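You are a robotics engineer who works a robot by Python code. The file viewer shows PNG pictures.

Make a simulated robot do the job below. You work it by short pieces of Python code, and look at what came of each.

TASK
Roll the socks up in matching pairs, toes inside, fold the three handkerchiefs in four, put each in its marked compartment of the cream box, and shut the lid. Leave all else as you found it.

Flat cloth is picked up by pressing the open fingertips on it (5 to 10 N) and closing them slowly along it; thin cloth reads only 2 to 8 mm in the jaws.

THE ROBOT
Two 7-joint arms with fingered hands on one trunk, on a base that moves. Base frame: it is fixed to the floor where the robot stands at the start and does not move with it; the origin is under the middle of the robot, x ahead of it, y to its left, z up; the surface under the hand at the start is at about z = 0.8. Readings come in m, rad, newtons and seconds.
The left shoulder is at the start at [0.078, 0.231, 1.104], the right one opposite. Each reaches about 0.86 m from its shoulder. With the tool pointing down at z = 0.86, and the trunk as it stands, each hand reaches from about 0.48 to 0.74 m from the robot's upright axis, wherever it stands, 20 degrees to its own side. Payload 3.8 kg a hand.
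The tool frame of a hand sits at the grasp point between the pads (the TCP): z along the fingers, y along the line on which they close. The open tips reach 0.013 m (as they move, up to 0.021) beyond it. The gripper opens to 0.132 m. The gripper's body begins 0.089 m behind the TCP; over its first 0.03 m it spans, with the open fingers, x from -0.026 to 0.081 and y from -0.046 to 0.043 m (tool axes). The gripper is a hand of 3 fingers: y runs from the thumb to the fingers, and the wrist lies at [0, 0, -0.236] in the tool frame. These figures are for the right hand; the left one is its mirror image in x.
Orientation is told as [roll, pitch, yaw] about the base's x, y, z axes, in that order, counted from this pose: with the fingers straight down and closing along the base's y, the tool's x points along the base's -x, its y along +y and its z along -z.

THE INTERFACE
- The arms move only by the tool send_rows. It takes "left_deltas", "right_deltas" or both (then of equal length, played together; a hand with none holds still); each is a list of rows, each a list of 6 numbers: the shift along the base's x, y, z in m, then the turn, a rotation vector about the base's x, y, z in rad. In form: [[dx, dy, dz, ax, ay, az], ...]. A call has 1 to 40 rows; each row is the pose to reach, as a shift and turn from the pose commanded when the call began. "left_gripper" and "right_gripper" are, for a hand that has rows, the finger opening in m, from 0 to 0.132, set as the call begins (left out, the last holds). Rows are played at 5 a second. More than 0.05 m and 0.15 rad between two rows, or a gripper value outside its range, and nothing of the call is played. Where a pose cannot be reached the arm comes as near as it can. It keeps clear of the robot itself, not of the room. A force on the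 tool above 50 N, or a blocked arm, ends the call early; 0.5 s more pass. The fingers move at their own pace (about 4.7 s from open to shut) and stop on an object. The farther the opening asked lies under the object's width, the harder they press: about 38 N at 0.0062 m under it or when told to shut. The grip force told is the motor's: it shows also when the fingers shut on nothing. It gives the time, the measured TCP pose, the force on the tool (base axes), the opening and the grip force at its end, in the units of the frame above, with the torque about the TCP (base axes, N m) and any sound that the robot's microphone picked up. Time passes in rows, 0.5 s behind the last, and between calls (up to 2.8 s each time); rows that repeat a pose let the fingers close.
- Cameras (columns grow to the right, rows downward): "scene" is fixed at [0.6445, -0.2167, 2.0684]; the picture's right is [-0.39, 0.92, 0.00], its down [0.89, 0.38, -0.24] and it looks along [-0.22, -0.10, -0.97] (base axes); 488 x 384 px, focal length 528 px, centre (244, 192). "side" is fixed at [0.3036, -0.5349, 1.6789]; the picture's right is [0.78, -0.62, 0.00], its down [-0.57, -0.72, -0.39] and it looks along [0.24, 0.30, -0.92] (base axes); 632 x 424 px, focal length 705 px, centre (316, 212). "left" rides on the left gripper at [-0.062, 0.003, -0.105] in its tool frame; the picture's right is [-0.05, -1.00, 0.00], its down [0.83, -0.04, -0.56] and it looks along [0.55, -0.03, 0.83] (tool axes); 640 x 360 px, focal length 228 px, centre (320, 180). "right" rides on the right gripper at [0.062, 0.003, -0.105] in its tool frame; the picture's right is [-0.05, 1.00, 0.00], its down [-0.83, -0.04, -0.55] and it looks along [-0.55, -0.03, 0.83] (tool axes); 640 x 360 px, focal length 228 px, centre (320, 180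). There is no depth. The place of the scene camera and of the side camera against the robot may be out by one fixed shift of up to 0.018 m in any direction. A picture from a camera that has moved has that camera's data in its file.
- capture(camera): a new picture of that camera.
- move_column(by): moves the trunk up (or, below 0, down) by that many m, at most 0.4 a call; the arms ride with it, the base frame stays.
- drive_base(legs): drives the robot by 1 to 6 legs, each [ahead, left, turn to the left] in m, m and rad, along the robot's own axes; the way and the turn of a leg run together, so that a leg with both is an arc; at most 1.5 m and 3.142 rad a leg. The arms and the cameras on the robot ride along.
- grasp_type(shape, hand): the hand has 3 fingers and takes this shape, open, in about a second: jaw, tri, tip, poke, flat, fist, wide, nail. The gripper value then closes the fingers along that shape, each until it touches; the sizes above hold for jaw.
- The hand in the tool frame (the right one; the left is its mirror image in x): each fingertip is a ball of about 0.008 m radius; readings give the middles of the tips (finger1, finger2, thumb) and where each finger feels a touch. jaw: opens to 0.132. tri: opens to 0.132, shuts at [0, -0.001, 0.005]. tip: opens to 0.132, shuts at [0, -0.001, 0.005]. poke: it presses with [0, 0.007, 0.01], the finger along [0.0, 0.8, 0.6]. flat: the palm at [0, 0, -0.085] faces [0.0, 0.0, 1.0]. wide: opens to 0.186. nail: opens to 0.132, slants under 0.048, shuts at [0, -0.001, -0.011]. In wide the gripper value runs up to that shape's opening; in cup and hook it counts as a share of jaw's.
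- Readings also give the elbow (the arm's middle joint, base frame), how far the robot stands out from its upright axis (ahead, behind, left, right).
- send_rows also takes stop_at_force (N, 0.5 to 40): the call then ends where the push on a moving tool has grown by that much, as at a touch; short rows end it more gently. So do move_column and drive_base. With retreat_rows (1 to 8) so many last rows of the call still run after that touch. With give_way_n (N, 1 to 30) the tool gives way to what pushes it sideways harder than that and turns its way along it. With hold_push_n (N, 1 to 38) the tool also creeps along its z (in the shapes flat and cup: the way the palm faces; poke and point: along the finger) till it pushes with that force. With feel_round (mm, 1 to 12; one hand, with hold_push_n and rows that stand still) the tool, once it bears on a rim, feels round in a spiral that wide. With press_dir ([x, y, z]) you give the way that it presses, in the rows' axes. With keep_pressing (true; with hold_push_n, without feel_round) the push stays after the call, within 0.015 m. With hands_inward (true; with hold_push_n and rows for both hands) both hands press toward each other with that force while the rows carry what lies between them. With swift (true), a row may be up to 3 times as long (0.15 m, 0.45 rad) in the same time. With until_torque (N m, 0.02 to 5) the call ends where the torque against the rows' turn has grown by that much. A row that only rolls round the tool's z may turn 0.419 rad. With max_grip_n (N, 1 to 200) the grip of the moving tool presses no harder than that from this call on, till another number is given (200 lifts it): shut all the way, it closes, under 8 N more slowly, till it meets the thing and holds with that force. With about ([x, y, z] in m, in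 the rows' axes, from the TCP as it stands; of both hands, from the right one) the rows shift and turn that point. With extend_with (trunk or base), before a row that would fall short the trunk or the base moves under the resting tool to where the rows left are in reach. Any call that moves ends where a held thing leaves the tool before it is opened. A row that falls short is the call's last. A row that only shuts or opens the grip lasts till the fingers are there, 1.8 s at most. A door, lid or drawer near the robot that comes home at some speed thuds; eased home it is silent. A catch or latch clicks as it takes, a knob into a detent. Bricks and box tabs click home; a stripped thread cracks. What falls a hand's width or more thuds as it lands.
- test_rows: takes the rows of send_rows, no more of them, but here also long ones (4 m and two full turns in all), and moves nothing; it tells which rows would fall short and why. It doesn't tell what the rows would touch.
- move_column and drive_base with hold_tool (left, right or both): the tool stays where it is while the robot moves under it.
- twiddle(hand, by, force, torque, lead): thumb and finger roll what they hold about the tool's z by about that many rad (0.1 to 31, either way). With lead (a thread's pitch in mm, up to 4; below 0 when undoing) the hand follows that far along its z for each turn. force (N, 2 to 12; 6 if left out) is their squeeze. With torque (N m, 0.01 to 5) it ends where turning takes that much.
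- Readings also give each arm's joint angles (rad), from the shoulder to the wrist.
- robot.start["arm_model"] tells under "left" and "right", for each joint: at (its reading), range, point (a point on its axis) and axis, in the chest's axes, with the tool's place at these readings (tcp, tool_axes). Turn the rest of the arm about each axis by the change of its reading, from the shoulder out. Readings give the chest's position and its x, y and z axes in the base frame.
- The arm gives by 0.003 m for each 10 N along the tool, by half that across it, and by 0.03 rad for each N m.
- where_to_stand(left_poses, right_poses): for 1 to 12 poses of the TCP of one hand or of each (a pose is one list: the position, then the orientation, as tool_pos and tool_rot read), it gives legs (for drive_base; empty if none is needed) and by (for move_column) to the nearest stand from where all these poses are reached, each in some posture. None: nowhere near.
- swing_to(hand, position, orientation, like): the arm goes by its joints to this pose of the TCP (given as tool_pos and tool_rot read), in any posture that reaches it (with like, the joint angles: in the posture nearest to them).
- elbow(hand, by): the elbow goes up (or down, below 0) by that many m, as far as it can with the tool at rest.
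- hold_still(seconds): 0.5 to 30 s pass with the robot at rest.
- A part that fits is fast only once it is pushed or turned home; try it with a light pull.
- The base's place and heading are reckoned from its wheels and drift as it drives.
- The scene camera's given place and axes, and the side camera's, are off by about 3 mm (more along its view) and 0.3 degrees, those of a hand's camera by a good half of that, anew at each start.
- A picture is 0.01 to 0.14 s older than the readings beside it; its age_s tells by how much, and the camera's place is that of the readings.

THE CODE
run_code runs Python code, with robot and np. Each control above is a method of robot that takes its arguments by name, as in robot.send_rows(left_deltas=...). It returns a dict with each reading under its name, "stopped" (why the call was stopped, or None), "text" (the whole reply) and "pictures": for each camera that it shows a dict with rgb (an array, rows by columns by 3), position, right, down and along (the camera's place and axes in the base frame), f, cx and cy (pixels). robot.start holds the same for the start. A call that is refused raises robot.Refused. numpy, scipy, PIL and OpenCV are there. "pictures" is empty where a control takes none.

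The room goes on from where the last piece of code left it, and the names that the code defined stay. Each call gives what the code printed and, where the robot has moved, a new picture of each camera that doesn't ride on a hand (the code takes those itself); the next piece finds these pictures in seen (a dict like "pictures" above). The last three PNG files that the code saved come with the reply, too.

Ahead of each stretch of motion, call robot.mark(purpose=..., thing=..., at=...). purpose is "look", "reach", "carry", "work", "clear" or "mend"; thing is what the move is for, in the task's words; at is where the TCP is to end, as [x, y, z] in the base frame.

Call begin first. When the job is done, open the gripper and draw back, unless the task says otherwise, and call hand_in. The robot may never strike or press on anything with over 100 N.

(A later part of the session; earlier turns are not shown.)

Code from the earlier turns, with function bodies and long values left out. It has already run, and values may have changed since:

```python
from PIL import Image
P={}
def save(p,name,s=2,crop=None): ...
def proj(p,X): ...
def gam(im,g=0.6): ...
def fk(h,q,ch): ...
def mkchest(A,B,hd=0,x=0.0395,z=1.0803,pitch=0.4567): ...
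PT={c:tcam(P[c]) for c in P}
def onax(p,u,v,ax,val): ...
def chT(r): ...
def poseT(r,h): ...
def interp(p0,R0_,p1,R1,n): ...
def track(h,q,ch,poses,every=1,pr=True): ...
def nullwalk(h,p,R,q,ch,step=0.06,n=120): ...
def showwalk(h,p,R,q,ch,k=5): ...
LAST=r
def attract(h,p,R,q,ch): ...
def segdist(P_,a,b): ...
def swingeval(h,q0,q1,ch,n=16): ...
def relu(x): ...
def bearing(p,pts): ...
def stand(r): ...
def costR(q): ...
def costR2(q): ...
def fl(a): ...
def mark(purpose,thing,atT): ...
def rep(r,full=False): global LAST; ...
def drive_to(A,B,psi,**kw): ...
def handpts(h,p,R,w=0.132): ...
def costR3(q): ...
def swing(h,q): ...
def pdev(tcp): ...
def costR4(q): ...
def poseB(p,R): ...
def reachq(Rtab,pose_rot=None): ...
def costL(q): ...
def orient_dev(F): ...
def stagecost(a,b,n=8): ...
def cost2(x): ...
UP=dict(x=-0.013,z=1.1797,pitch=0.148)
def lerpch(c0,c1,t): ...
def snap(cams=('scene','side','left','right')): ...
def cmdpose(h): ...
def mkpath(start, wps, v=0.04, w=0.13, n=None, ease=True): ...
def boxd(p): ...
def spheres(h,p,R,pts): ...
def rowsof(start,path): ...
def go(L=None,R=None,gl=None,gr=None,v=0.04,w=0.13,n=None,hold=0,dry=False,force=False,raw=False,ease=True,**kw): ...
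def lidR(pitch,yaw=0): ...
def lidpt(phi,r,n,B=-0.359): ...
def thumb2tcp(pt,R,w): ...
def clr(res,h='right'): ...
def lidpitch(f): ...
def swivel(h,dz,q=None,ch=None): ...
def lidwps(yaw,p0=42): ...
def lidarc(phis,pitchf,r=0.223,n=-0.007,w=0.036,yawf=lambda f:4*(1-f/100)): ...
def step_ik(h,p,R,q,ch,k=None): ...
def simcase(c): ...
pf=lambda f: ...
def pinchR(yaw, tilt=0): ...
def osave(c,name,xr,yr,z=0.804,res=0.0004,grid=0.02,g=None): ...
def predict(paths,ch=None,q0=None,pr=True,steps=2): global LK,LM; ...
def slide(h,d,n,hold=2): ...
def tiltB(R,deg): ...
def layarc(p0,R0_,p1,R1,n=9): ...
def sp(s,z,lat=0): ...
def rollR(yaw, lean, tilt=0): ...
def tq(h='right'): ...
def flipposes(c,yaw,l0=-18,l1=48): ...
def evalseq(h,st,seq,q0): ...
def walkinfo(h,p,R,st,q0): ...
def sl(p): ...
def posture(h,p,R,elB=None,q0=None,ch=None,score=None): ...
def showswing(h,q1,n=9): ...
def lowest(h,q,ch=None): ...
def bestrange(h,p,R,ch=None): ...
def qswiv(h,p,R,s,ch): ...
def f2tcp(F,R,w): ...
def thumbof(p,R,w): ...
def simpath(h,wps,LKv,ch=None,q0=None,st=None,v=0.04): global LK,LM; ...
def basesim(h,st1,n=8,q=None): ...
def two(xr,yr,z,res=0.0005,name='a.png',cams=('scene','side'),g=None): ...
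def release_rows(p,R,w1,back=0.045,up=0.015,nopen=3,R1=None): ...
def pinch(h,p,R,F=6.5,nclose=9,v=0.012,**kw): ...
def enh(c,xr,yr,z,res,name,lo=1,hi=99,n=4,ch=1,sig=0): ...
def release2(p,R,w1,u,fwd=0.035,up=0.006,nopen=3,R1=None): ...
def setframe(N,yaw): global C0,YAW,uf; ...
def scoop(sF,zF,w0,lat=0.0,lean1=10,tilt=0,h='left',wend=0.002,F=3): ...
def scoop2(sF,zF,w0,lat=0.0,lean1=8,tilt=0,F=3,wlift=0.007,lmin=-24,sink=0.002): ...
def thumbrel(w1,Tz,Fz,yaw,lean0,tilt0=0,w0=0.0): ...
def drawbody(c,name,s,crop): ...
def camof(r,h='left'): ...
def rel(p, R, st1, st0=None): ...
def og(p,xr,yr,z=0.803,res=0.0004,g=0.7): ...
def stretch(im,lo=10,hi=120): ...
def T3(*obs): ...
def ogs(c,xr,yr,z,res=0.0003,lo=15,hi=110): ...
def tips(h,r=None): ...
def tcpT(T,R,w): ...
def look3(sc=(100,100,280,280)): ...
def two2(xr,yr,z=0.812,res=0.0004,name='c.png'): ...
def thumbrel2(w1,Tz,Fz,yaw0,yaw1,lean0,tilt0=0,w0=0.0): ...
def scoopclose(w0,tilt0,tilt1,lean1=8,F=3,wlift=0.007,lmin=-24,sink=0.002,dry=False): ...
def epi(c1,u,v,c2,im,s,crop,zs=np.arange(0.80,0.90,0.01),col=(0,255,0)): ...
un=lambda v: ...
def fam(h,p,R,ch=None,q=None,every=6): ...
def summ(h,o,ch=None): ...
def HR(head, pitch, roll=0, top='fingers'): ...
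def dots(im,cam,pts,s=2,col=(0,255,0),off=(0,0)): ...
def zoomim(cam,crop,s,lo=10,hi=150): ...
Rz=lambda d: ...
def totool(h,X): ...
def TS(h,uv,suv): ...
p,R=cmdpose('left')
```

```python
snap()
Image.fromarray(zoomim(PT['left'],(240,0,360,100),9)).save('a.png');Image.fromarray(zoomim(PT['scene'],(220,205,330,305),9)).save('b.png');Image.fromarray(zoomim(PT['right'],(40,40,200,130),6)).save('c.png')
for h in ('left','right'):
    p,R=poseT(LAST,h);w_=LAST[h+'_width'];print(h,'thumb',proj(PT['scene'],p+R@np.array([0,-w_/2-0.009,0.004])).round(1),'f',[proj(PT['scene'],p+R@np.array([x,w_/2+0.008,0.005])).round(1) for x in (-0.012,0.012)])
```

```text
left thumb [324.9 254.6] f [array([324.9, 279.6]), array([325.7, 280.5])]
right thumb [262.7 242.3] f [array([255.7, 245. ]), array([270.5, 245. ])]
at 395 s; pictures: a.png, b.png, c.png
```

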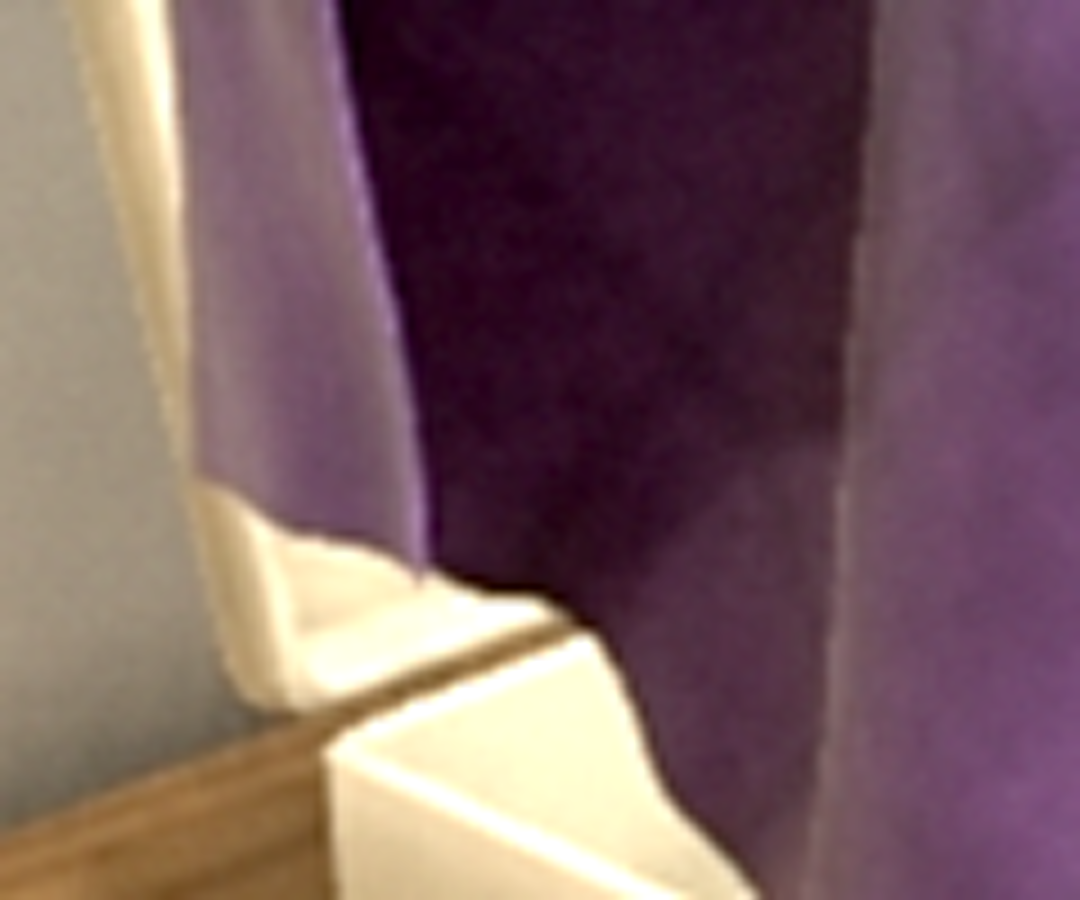

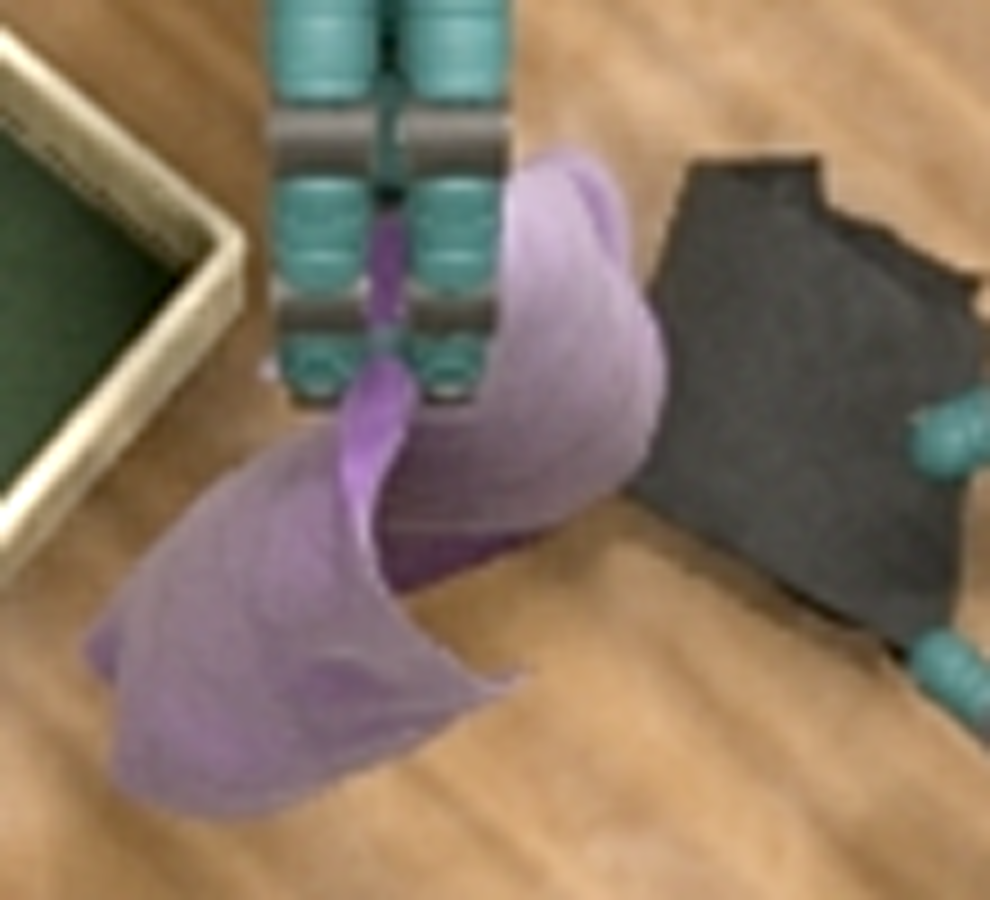

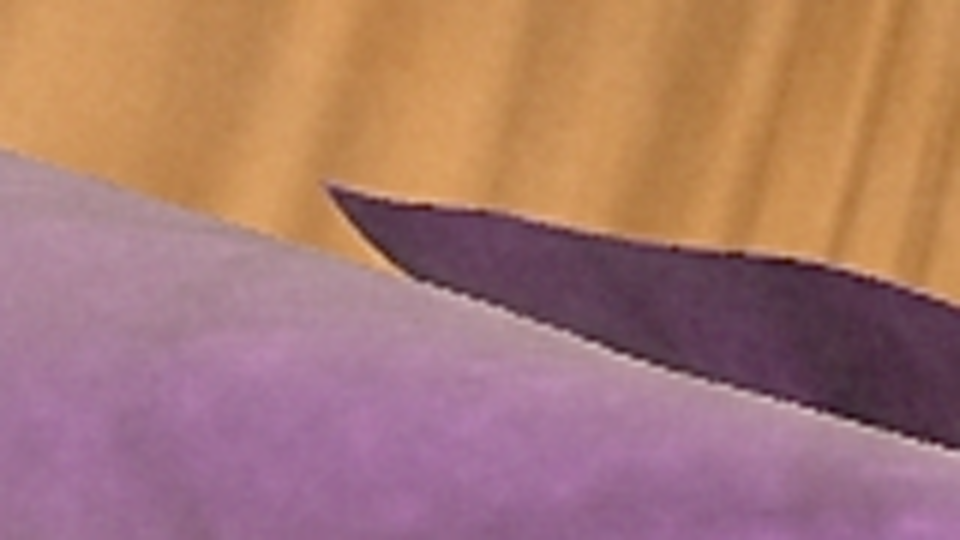

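```python
b,e=T3(('left',286.7,64.3),('scene',278.8,281.4));print(b,e,totool('left',b),'dist to right pinch',np.linalg.norm(b-cmdpose('right')[0]))
print(T3(('left',286.7,64.3),('scene',278.8,281.4),('right',94,70.3)))
b2,e=T3(('left',270,58),('scene',262,290));print(b2,e)
b3,e=T3(('left',261.5,53.5),('scene',246,297));print(b3,e)
print(np.degrees(np.arctan2(*(b2-b)[[1,0]])))
```

```text
[ 0.5711 -0.0195  0.989 ] [array([-1. ,  0.1]), array([-0.1, -0.4])] [-0.0358  0.0289  0.096 ] dist to right pinch 0.2301565685322072
(array([ 0.5693, -0.0204,  0.9867]), [array([1.6, 3.5]), array([ 0.1, -1.3]), array([6.9, 0.3])])
[ 0.6066 -0.0336  0.9818] [array([ 0.5, -0. ]), array([0.1, 0.2])]
[ 0.6382 -0.0493  0.9748] [array([ 0.9, -0.1]), array([0.1, 0.5])]
-21.662139513889606
at 395 s; pictures: scene, side
```

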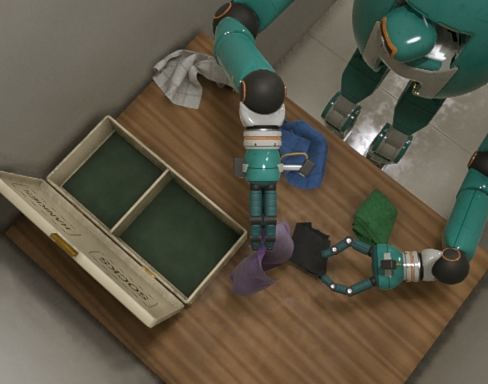

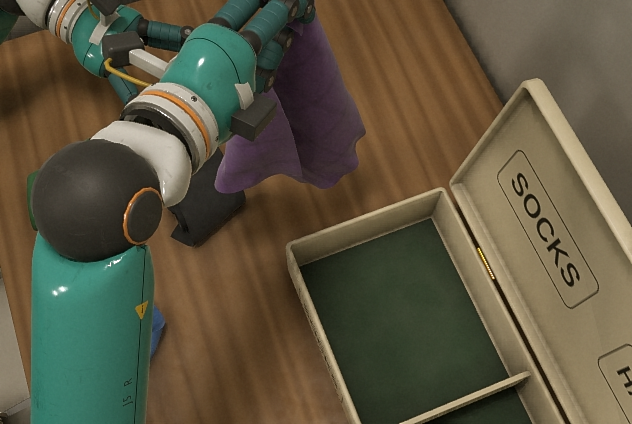

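```python
Rb=HR(-43,79,roll=-90);pb=np.array([0.588,-0.028,1.005])-0.005*Rb[:,2]
mark('reach','purple handkerchief: second corner',pb)
r=go(L=[(pb-0.055*Rb[:,2]+0.003*Rb[:,1],Rb),(pb+0.003*Rb[:,1],Rb)],v=0.022)
snap()
Image.fromarray(zoomim(PT['left'],(200,20,440,220),5)).save('a.png');Image.fromarray(zoomim(PT['scene'],(220,205,330,305),9)).save('b.png')
```

```text
pred left 8 rows; err 0.000 wallL 0.091 wallR 0.609 back 0.346 table 0.092 box 0.192 atlim [] el [0.128 0.135 0.973] q [ 0.95  0.1   0.14  1.16  1.05 -0.92  0.65]
t 396.6 stand [-0.119 -0.123  5.785] stopped: None
  L p [ 0.5866 -0.0232  1.0069] z [ 0.72 -0.67 -0.19] y [0.68 0.73 0.  ] w 0.0354 gf 0.1 F [-0.8  0.2  0.6] el [0.128 0.136 0.974] q [ 0.95  0.1   0.14  1.16  1.05 -0.92  0.65]
  R p [ 0.5599 -0.0803  1.2106] z [ 0.72  0.61 -0.34] y [0.26 0.22 0.94] w 0.0000 gf 15.0 F [-0.8 -0.4 -0.9] el [ 0.244 -0.406  1.105] q [ 1.29  0.54 -0.38  1.55  0.78 -1.1   0.26]
   > left joints allow a turn about the tool's z of: [3.84, -3.491]
   > stops so far: 2
at 397 s; pictures: scene, side, a.png, b.png
```

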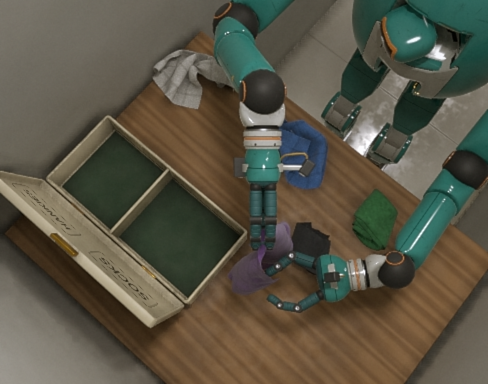

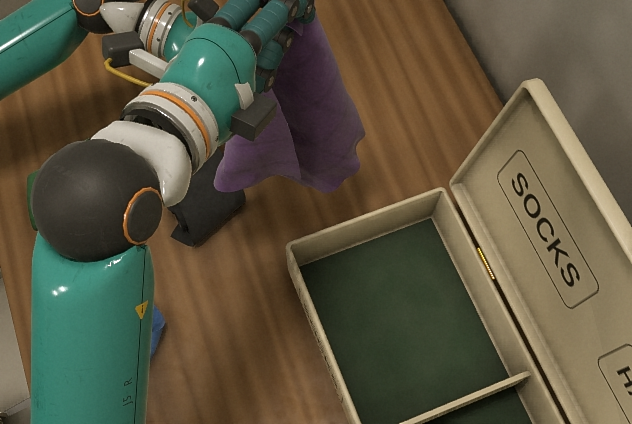

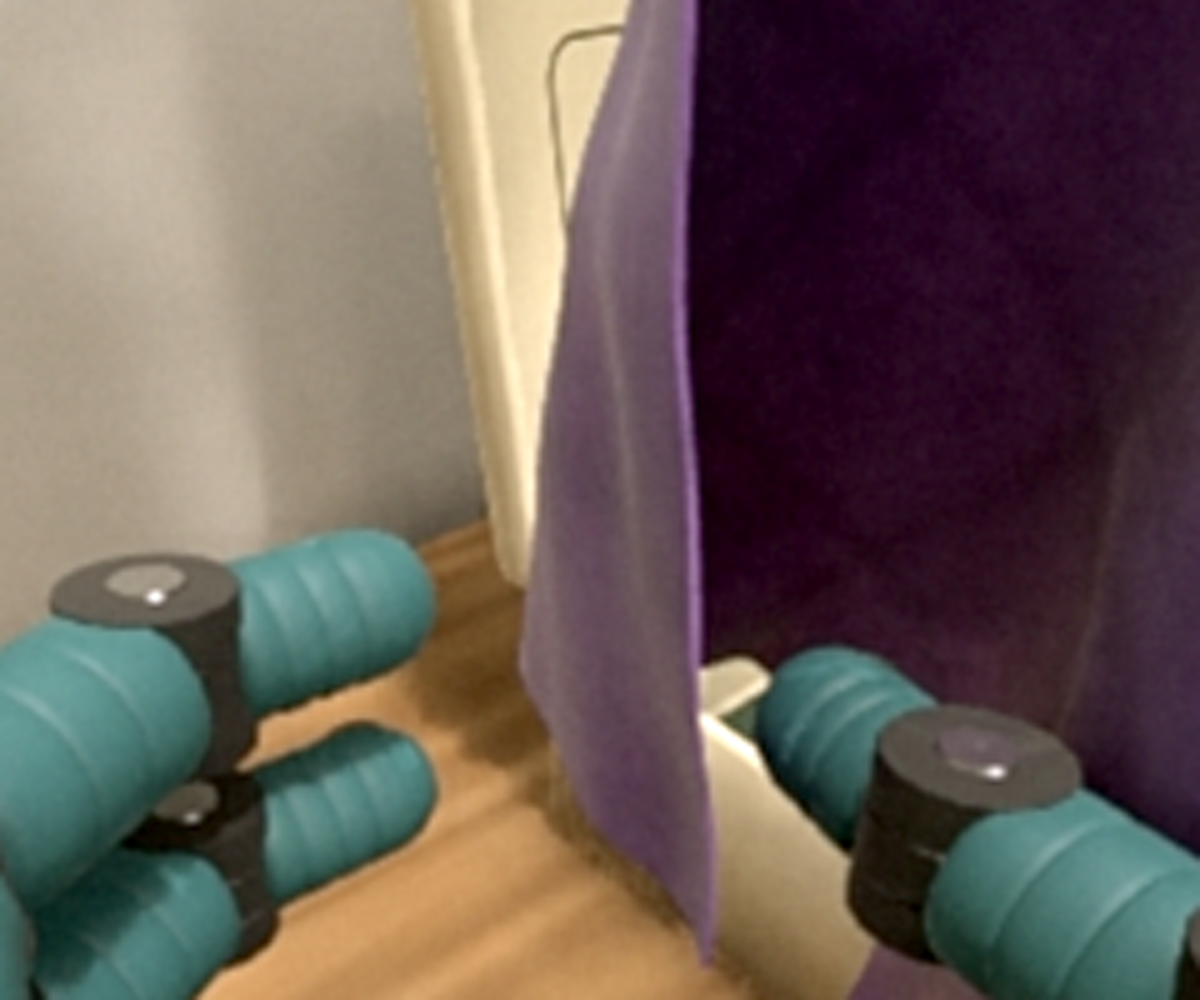

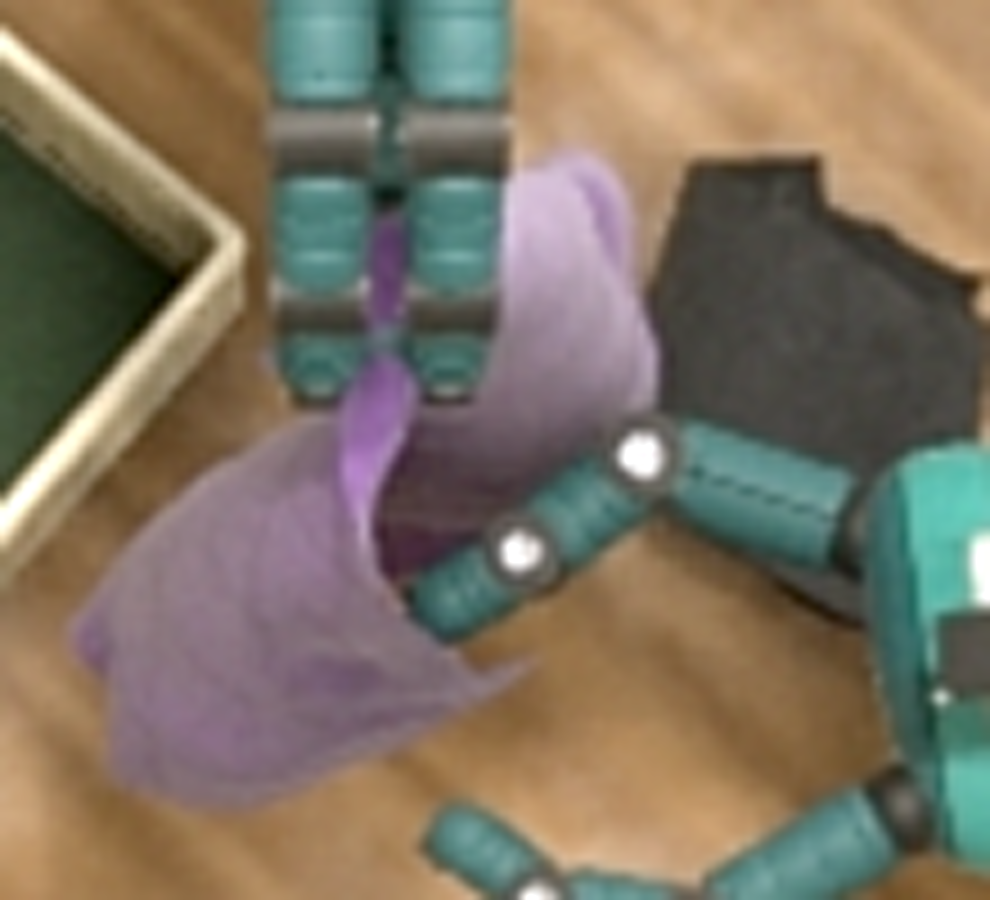

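```python
r=go(L=[(pb-0.001*Rb[:,1],Rb)],n=3,hold=4,gl=0.0);print(tips('left'))
WL=[(np.array([0.595,0.075,1.04]),HR(-28,68,roll=-50)),(np.array([0.60,0.148,1.10]),HR(-8,55,roll=0))]
WR=[(np.array([0.585,-0.068,1.17]),HR(46,66)),(np.array([0.60,-0.05,1.10]),HR(52,62))]
a=mkpath(cmdpose('left'),WL,0.03,0.13,15);b_=mkpath(cmdpose('right'),WR,0.03,0.13,15);print([round(float(np.linalg.norm(x[0]-y[0])),3) for x,y in zip(a,b_)])
mark('work','purple handkerchief: spread it',[0.60,0.148,1.10])
r=go(L=WL,R=WR,v=0.03,n=15)
print(tips('left'),tips('right'))
snap()
save(gam(P['left']['rgb'],0.8),'a.png',2);save(gam(P['right']['rgb'],0.8),'b.png',2)
```

```text
pred left 7 rows; err 0.000 wallL 0.155 wallR 0.606 back 0.346 table 0.106 box 0.190 atlim [] el [0.126 0.134 0.971] q [ 0.94  0.1   0.13  1.18  1.05 -0.92  0.66]
t 398.5 stand [-0.119 -0.123  5.785] stopped: None
  L p [ 0.5836 -0.025   1.0067] z [ 0.72 -0.67 -0.19] y [0.68 0.73 0.  ] w 0.0000 gf 0.7 F [-0.6  0.   0.5] el [0.126 0.135 0.971] q [ 0.94  0.1   0.13  1.18  1.04 -0.92  0.66]
  R p [ 0.56   -0.0804  1.2105] z [ 0.72  0.61 -0.34] y [0.26 0.22 0.94] w 0.0000 gf 14.7 F [-0.9 -0.4 -0.9] el [ 0.244 -0.406  1.105] q [ 1.29  0.54 -0.38  1.55  0.78 -1.1   0.26]
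   > left_mean force: [-0.51, 0.21, 0.48]
   > right_mean force: [-0.94, -0.04, -0.84]
   > left joints allow a turn about the tool's z of: [3.84, -3.491]
   > stops so far: 2
['left_fingertips: [[-0.0113, 0.004, 0.0063], [0.0123, 0.0049, 0.0064], [0.0009, -0.0106, 0.0048]]']
[0.209, 0.204, 0.199, 0.195, 0.192, 0.189, 0.187, 0.185, 0.185, 0.185, 0.186, 0.189, 0.192, 0.196, 0.198]
 pred left 15 rows; err 0.000 wallL 0.042 wallR 0.614 back 0.342 table 0.108 box 0.199 atlim [] el [0.162 0.248 1.082] q [ 1.19  0.57 -0.25  1.3   0.62 -1.24  0.2 ]
 pred right 15 rows; err 0.000 wallL 0.425 wallR 0.130 back 0.313 table 0.225 box 0.146 atlim [] el [ 0.245 -0.373  1.097] q [ 1.31  0.44 -0.43  1.13  1.09 -0.97 -0.24]
 pred arms apart 0.139
t 402.7 stand [-0.119 -0.123  5.785] stopped: None
  L p [0.5995 0.148  1.0991] z [ 0.81 -0.12 -0.58] y [ 0.57 -0.08  0.82] w 0.0000 gf 14.4 F [ 0.5 -0.8  0.1] el [0.162 0.249 1.082] q [ 1.19  0.57 -0.25  1.3   0.63 -1.24  0.2 ]
  R p [ 0.6001 -0.0493  1.0998] z [ 0.55  0.69 -0.47] y [0.29 0.37 0.88] w 0.0000 gf 15.2 F [-0.5 -0.4 -0.7] el [ 0.245 -0.372  1.097] q [ 1.31  0.44 -0.43  1.13  1.08 -0.97 -0.23]
   > left joints allow a turn about the tool's z of: [3.665, -4.363]
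   > right joints allow a turn about the tool's z of: [4.363, -2.793]
   > stops so far: 2
['left_fingertips: [[-0.0127, 0.004, 0.0054], [0.0128, 0.0018, 0.0042], [-0.0001, -0.0089, 0.0033]]'] ['right_fingertips: [[0.0122, 0.0045, 0.0055], [-0.0116, 0.0044, 0.0065], [-0.0006, -0.0028, 0.0046]]']
at 404 s; pictures: scene, side, a.png, b.png
```

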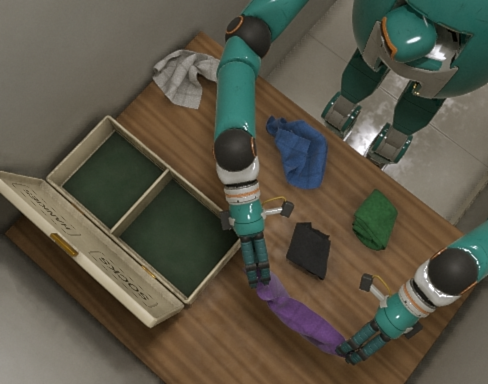

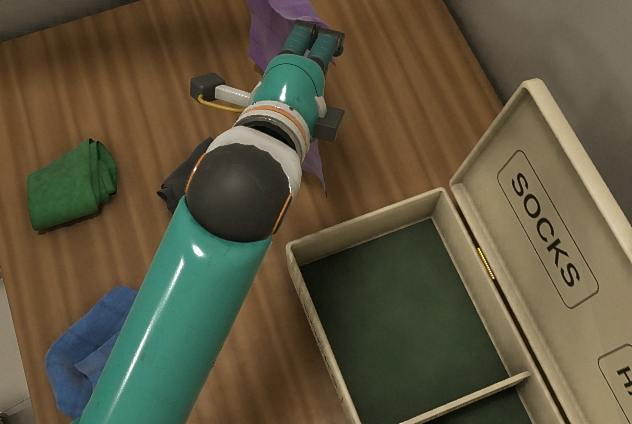

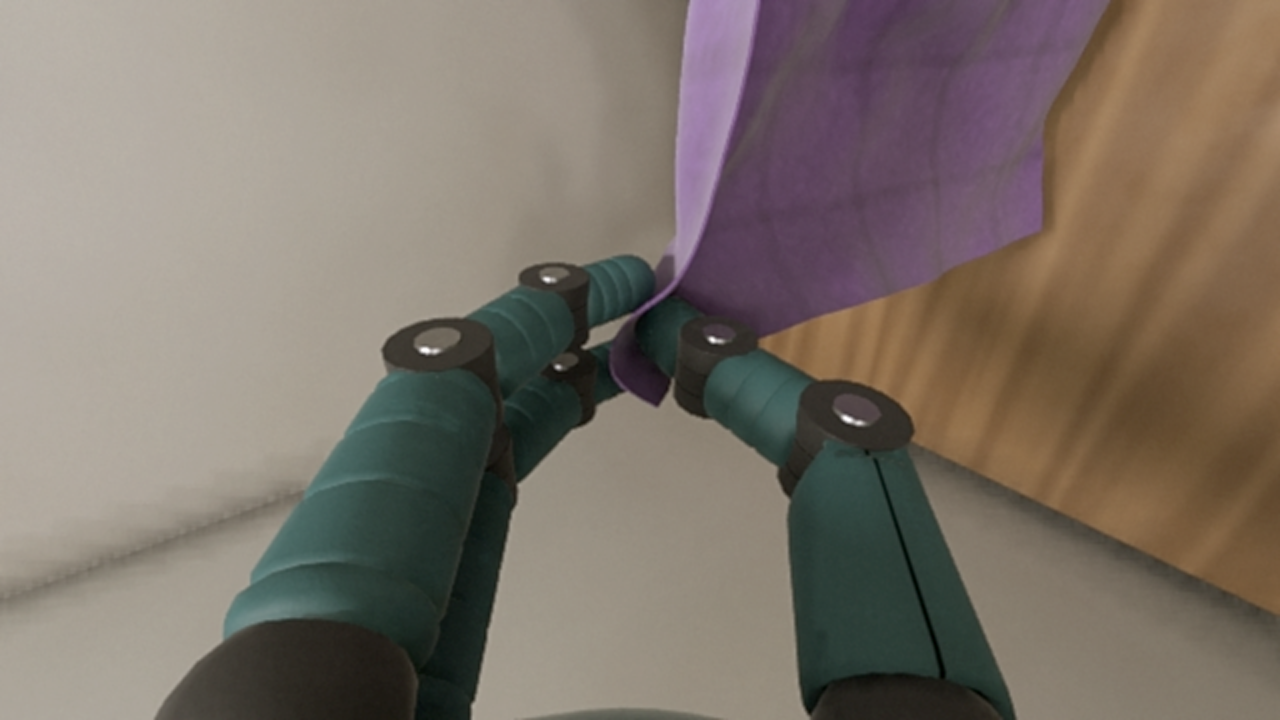

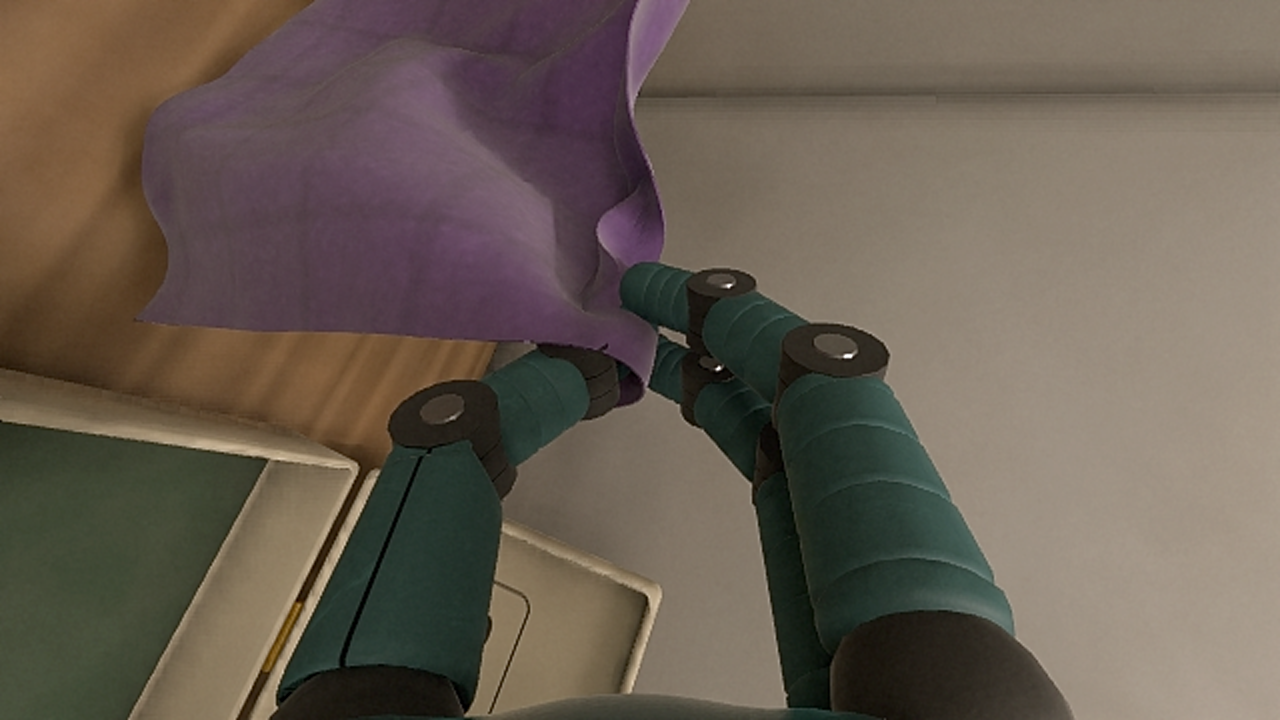

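```python
snap()
Image.fromarray(zoomim(PT['scene'],(240,255,370,375),8)).save('a.png');Image.fromarray(zoomim(PT['side'],(230,0,370,210),5)).save('b.png');save(gam(P['right']['rgb'],0.8),'c.png',2)
print(lowest('left',np.array(LAST['left_joint angles'])),lowest('right',np.array(LAST['right_joint angles'])))
```

```text
37.16981234441949 42.422633062688924
at 404 s; pictures: a.png, b.png, c.png
```

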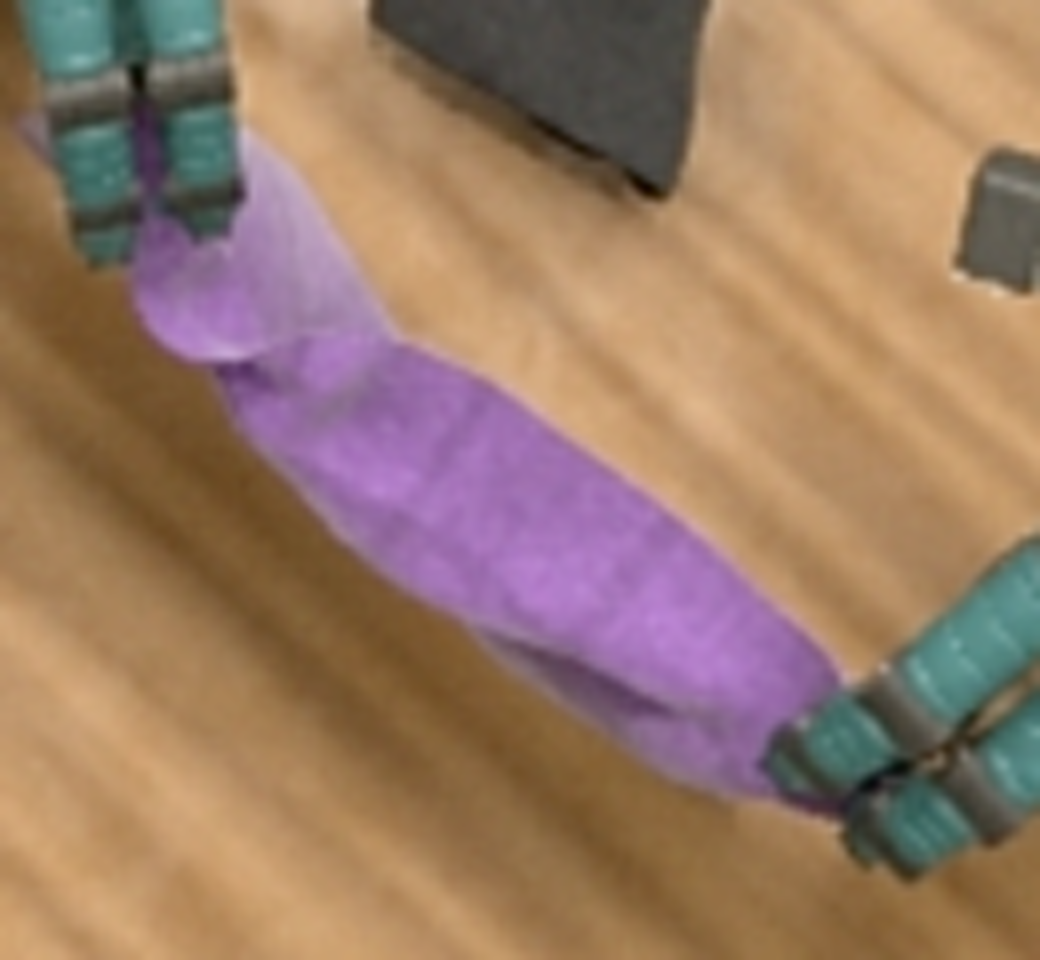

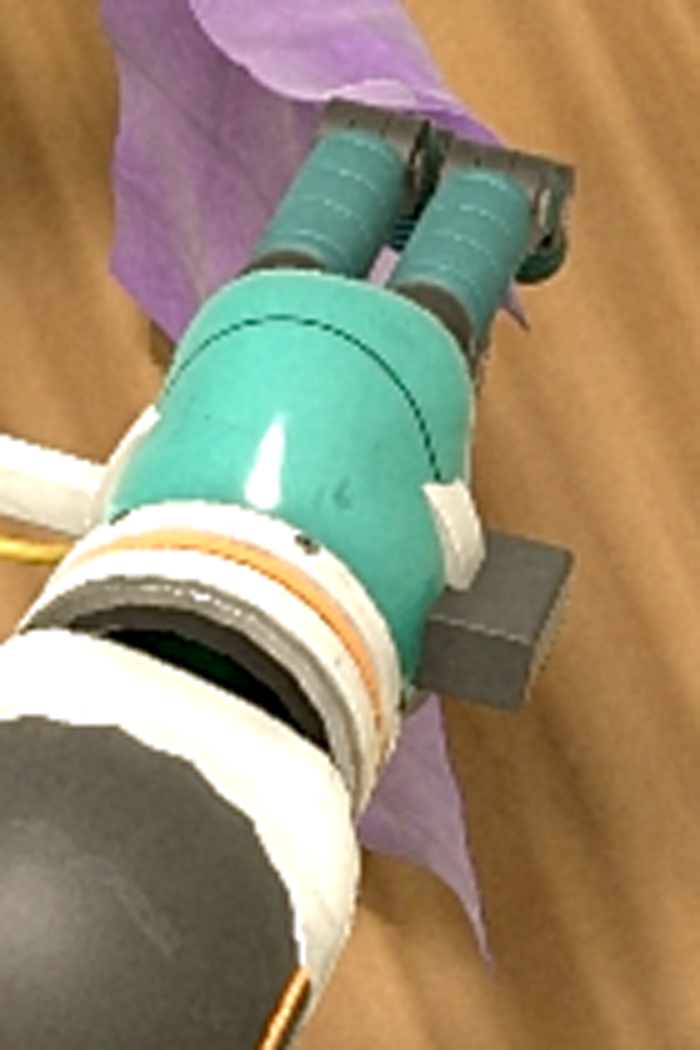

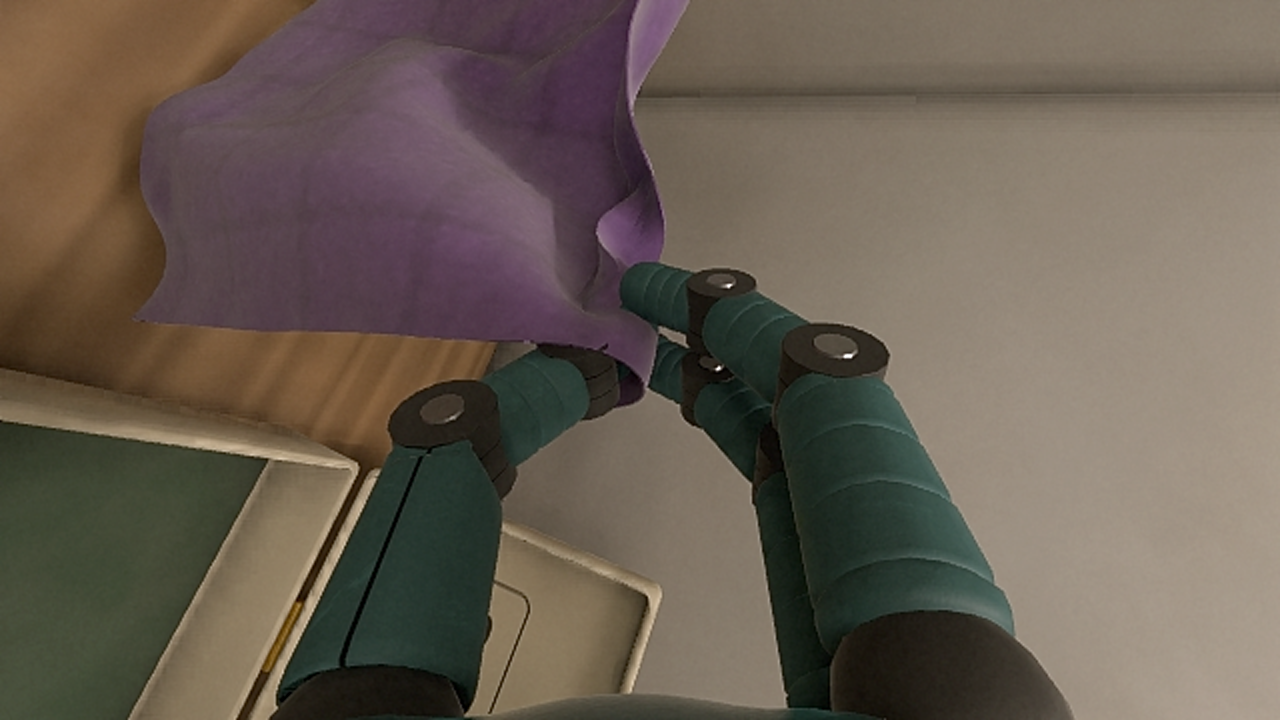

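```python
import inspect
snap()
save(gam(P['scene']['rgb'],0.7),'a.png',2);save(stretch(P['side']['rgb'],5,160),'b.png',2)
Image.fromarray(np.vstack([stretch(P['left']['rgb'],5,140),stretch(P['right']['rgb'],5,140)])).save('c.png')
rep(LAST)
```

```text
t 402.7 stand [-0.119 -0.123  5.785] stopped: None
  L p [0.5995 0.148  1.0991] z [ 0.81 -0.12 -0.58] y [ 0.57 -0.08  0.82] w 0.0000 gf 14.4 F [ 0.5 -0.8  0.1] el [0.162 0.249 1.082] q [ 1.19  0.57 -0.25  1.3   0.63 -1.24  0.2 ]
  R p [ 0.6001 -0.0493  1.0998] z [ 0.55  0.69 -0.47] y [0.29 0.37 0.88] w 0.0000 gf 15.2 F [-0.5 -0.4 -0.7] el [ 0.245 -0.372  1.097] q [ 1.31  0.44 -0.43  1.13  1.08 -0.97 -0.23]
   > left joints allow a turn about the tool's z of: [3.665, -4.363]
   > right joints allow a turn about the tool's z of: [4.363, -2.793]
   > stops so far: 2
at 404 s; pictures: a.png, b.png, c.png
```

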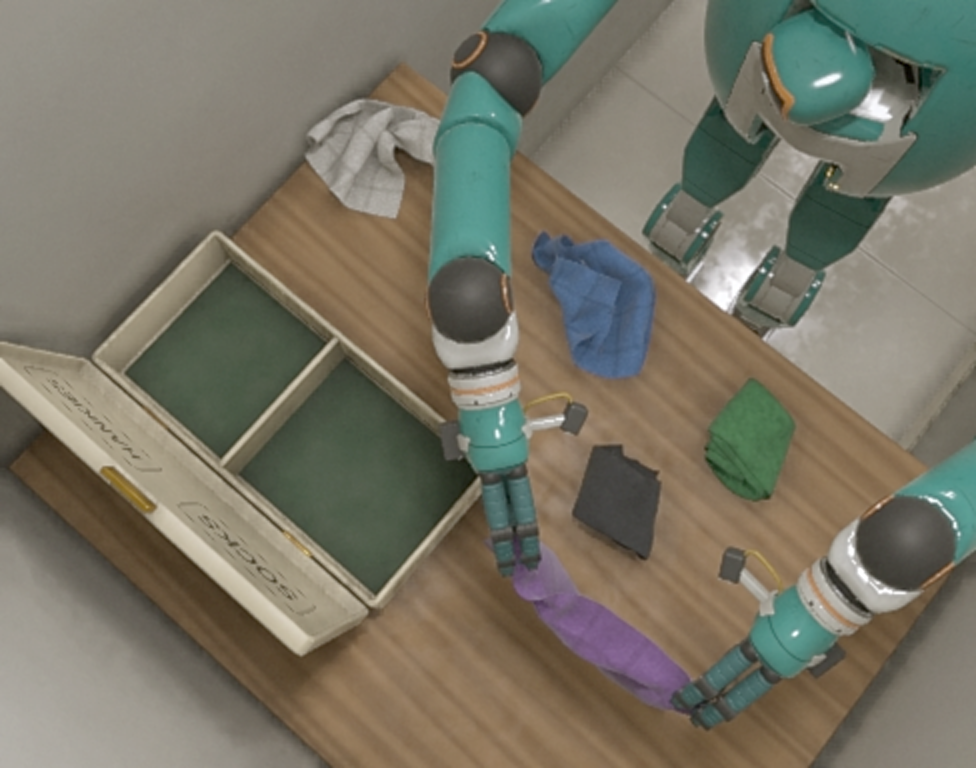

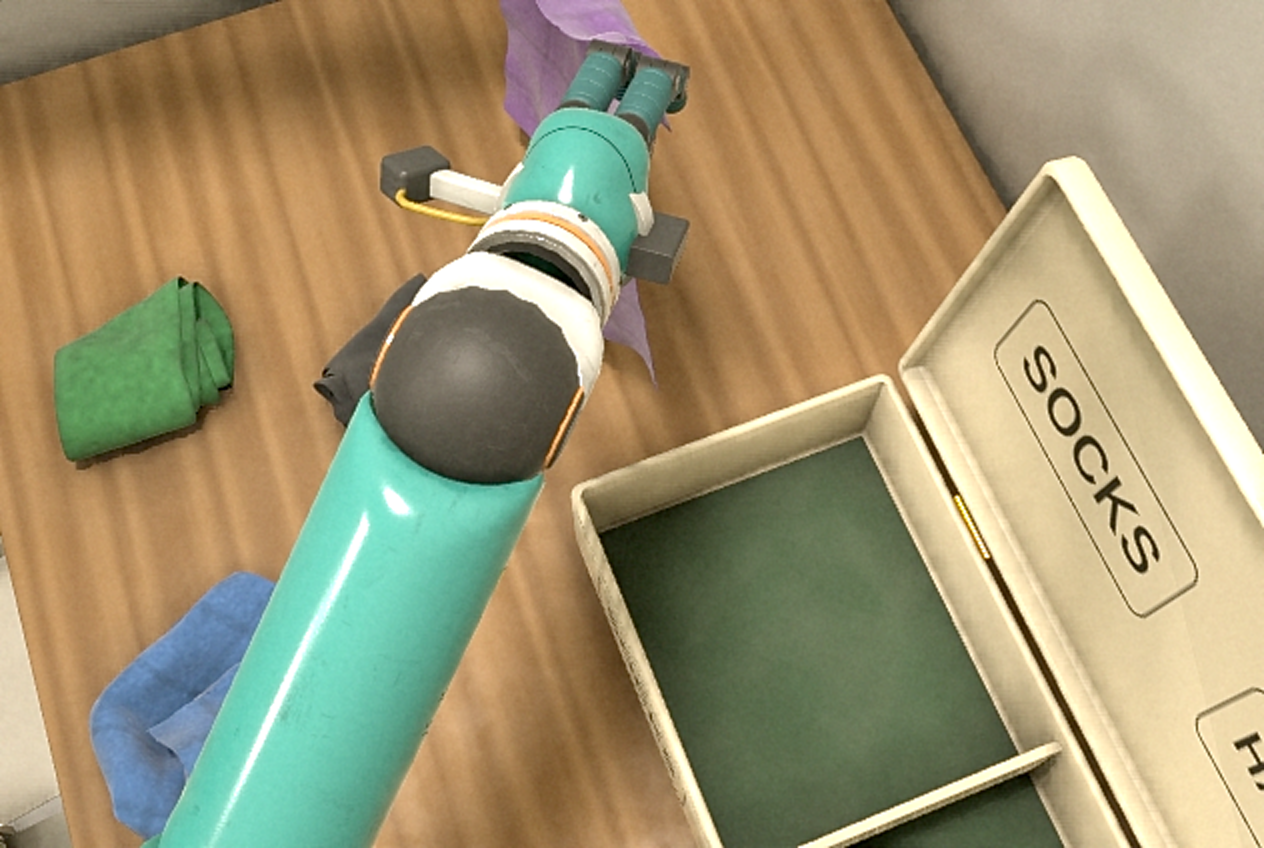

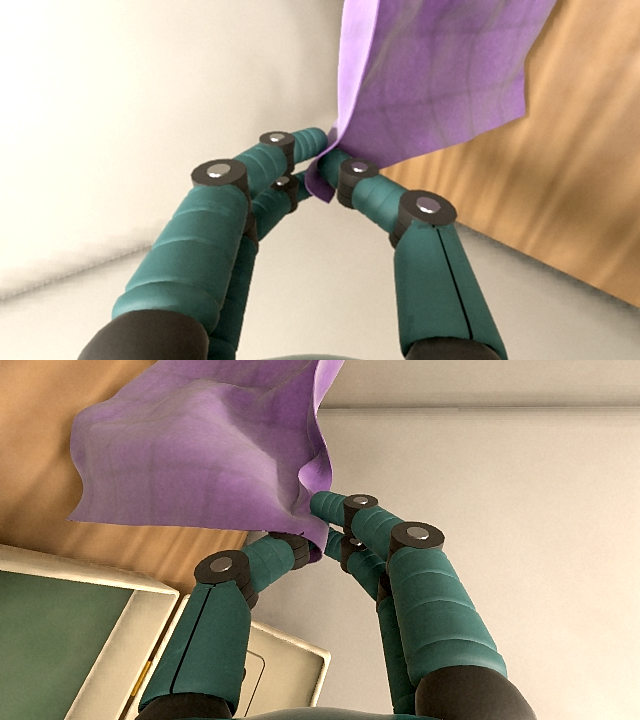

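```python
for dz in (-0.03,-0.05):
    q=swivel('left',dz);print(dz,lowest('left',q),q.round(2),fk('left',q,chT(LAST))[2][3].round(3))
st0=stand(LAST)
for st1 in [(0.04,-0.125,5.8),(0.04,-0.145,5.8)]:
  ch=mkchest(*st1,**UP);d=np.r_[st1[0]-st0[0],st1[1]-st0[1],0]
  for dz in (0,-0.03):
    qL=swivel('left',dz) if dz else np.array(LAST['left_joint angles']);qR=np.array(LAST['right_joint angles'])
    pl,Rl=cmdpose('left');pr,Rr=cmdpose('right')
    WL=[((0.735,0.18,1.03),HR(-5,48)),((0.63,0.19,0.98),HR(-3,42)),((0.53,0.19,0.935),HR(0,36)),((0.58,0.19,0.89),HR(0,24)),((0.65,0.19,0.828),HR(0,10))]
    WR=[((0.735,-0.025,1.03),HR(52,52)),((0.63,-0.02,0.98),HR(55,48)),((0.53,-0.02,0.935),HR(58,46)),((0.58,-0.02,0.89),HR(62,42)),((0.65,-0.02,0.828),HR(65,38))]
    paths={'left':mkpath((pl+d,Rl),WL,0.03),'right':mkpath((pr+d,Rr),WR,0.03)}
    ok,res=predict(paths,ch,{'left':qL,'right':qR})
    print(st1,dz,ok);print('  L',summ('left',res['left'],ch));print('  R',summ('right',res['right'],ch))
```

```text
-0.03 11.35948906586819 [ 1.18  0.31  0.12  1.3   0.35 -1.37 -0.06] [0.172 0.183 1.052]
-0.05 2.11893562052911 [ 1.19  0.22  0.25  1.3   0.24 -1.4  -0.15] [0.175 0.156 1.049]
 pred left 17 rows; err 0.000 wallL -0.035 wallR 0.683 back 0.183 table 0.087 box 0.233 atlim [] el [0.312 0.225 1.044] q [ 1.11  0.49 -0.41  0.89  0.7  -1.53  0.18]
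 pred right 17 rows; err 0.000 wallL 0.388 wallR 0.116 back 0.155 table 0.066 box -0.003 atlim [] el [ 0.367 -0.353  1.017] q [ 1.1   0.31 -0.73  1.05  1.07 -1.   -0.38]
 pred arms apart 0.133
(0.04, -0.125, 5.8) 0 False
  L err 0.0002 elB 0.225..0.325 sw 43 q2min 0.49 q4 0.89..2.07 q6 -1.66..-1.23 q7 0.18..0.52 qend [ 1.11  0.49 -0.41  0.89  0.7  -1.53  0.18]
  R err 0.0002 elB -0.419..-0.353 sw 51 q2min 0.31 q4 1.05..1.89 q6 -1.25..-0.98 q7 -0.38..0.25 qend [ 1.1   0.31 -0.73  1.05  1.07 -1.   -0.38]
 pred left 17 rows; err 0.000 wallL 0.079 wallR 0.683 back 0.183 table 0.037 box 0.233 atlim [] el [0.313 0.181 1.02 ] q [ 1.08  0.29  0.03  0.89  0.28 -1.63 -0.  ]
 pred right 17 rows; err 0.000 wallL 0.388 wallR 0.116 back 0.155 table 0.066 box -0.003 atlim [] el [ 0.367 -0.353  1.017] q [ 1.1   0.31 -0.73  1.05  1.07 -1.   -0.38]
 pred arms apart 0.133
   alt left elbow B range 0.182 0.223 end [0.312 0.192 1.023] ok False
(0.04, -0.125, 5.8) -0.03 False
  L err 0.0002 elB 0.181..0.211 sw 16 q2min 0.29 q4 0.89..2.07 q6 -1.87..-1.37 q7 -0.06..0.10 qend [ 1.08  0.29  0.03  0.89  0.28 -1.63 -0.  ]
  R err 0.0002 elB -0.419..-0.353 sw 51 q2min 0.31 q4 1.05..1.89 q6 -1.25..-0.98 q7 -0.38..0.25 qend [ 1.1   0.31 -0.73  1.05  1.07 -1.   -0.38]
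 pred left 18 rows; err 0.000 wallL -0.023 wallR 0.666 back 0.182 table 0.087 box 0.216 atlim [] el [0.311 0.212 1.047] q [ 1.11  0.51 -0.4   0.86  0.72 -1.52  0.14]
 pred right 18 rows; err 0.000 wallL 0.388 wallR 0.113 back 0.154 table 0.066 box -0.008 atlim [] el [ 0.369 -0.355  1.022] q [ 1.14  0.26 -0.74  0.99  1.06 -0.99 -0.38]
 pred arms apart 0.133
(0.04, -0.145, 5.8) 0 False
  L err 0.0002 elB 0.212..0.313 sw 43 q2min 0.51 q4 0.86..2.03 q6 -1.64..-1.23 q7 0.14..0.49 qend [ 1.11  0.51 -0.4   0.86  0.72 -1.52  0.14]
  R err 0.0002 elB -0.422..-0.355 sw 50 q2min 0.26 q4 0.99..1.83 q6 -1.25..-0.97 q7 -0.38..0.26 qend [ 1.14  0.26 -0.74  0.99  1.06 -0.99 -0.38]
 pred left 18 rows; err 0.000 wallL 0.088 wallR 0.666 back 0.182 table 0.041 box 0.216 atlim [] el [0.313 0.171 1.024] q [ 1.08  0.33  0.04  0.86  0.3  -1.61 -0.04]
 pred right 18 rows; err 0.000 wallL 0.388 wallR 0.113 back 0.154 table 0.066 box -0.008 atlim [] el [ 0.369 -0.355  1.022] q [ 1.14  0.26 -0.74  0.99  1.06 -0.99 -0.38]
 pred arms apart 0.133
   alt left elbow B range 0.164 0.214 end [0.312 0.181 1.027] ok False
(0.04, -0.145, 5.8) -0.03 False
  L err 0.0002 elB 0.164..0.202 sw 17 q2min 0.32 q4 0.86..2.03 q6 -1.85..-1.36 q7 -0.09..0.07 qend [ 1.08  0.33  0.04  0.86  0.3  -1.61 -0.04]
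  R err 0.0002 elB -0.422..-0.355 sw 50 q2min 0.26 q4 0.99..1.83 q6 -1.25..-0.97 q7 -0.38..0.26 qend [ 1.14  0.26 -0.74  0.99  1.06 -0.99 -0.38]
at 404 s; pictures: scene, side
```

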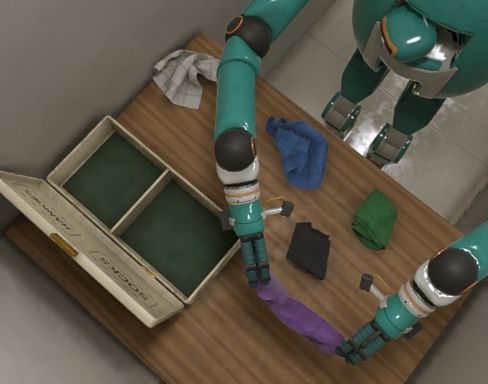

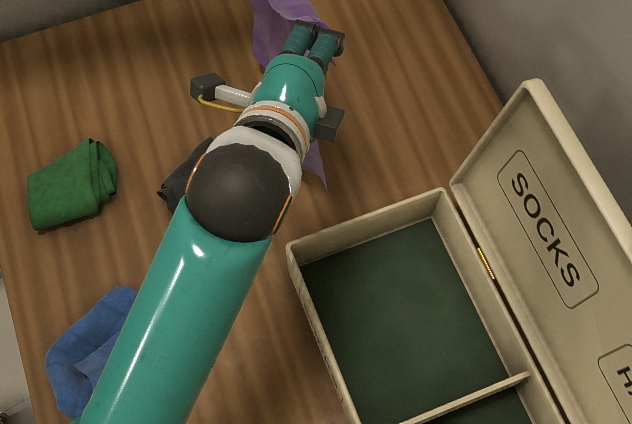

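```python
mark('carry','purple handkerchief',(0.759,0.155,1.10))
r=robot.elbow(hand='left',by=-0.027);rep(r)
print(lowest('left',np.array(LAST['left_joint angles'])))
if r['stopped'] is None:
    r=drive_to(0.04,-0.115,5.8)
snap();save(gam(P['scene']['rgb'],0.7),'a.png',2)
Image.fromarray(np.vstack([stretch(P['left']['rgb'],5,140),stretch(P['right']['rgb'],5,140)])).save('c.png')
```

```text
t 405.3 stand [-0.119 -0.123  5.785] stopped: None
  L p [0.5991 0.1484 1.0995] z [ 0.81 -0.12 -0.57] y [ 0.57 -0.08  0.82] w 0.0000 gf 15.8 F [ 0.4 -0.9  0.5] el [0.17  0.2   1.056] q [ 1.17  0.37  0.03  1.31  0.41 -1.35  0.01]
  R p [ 0.6001 -0.0496  1.0996] z [ 0.55  0.69 -0.47] y [0.29 0.37 0.88] w 0.0000 gf 15.3 F [-0.4 -0.3 -0.9] el [ 0.245 -0.372  1.097] q [ 1.31  0.44 -0.43  1.13  1.08 -0.97 -0.23]
   > stops so far: 2
17.777439525747003
t 407.4 stand [ 0.044 -0.117  5.957] stopped: None
  L p [0.758  0.1557 1.1005] z [ 0.81 -0.12 -0.57] y [ 0.57 -0.08  0.82] w 0.0000 gf 14.5 F [ 0.5 -0.9  0.2] el [0.329 0.207 1.056] q [ 1.17  0.37  0.03  1.31  0.41 -1.34  0.01]
  R p [ 0.7588 -0.0422  1.1003] z [ 0.55  0.69 -0.47] y [0.29 0.37 0.88] w 0.0000 gf 14.7 F [-0.7 -0.1 -0.4] el [ 0.404 -0.364  1.097] q [ 1.31  0.44 -0.43  1.13  1.08 -0.97 -0.23]
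   > stops so far: 2
at 408 s; pictures: scene, side, a.png, c.png
```

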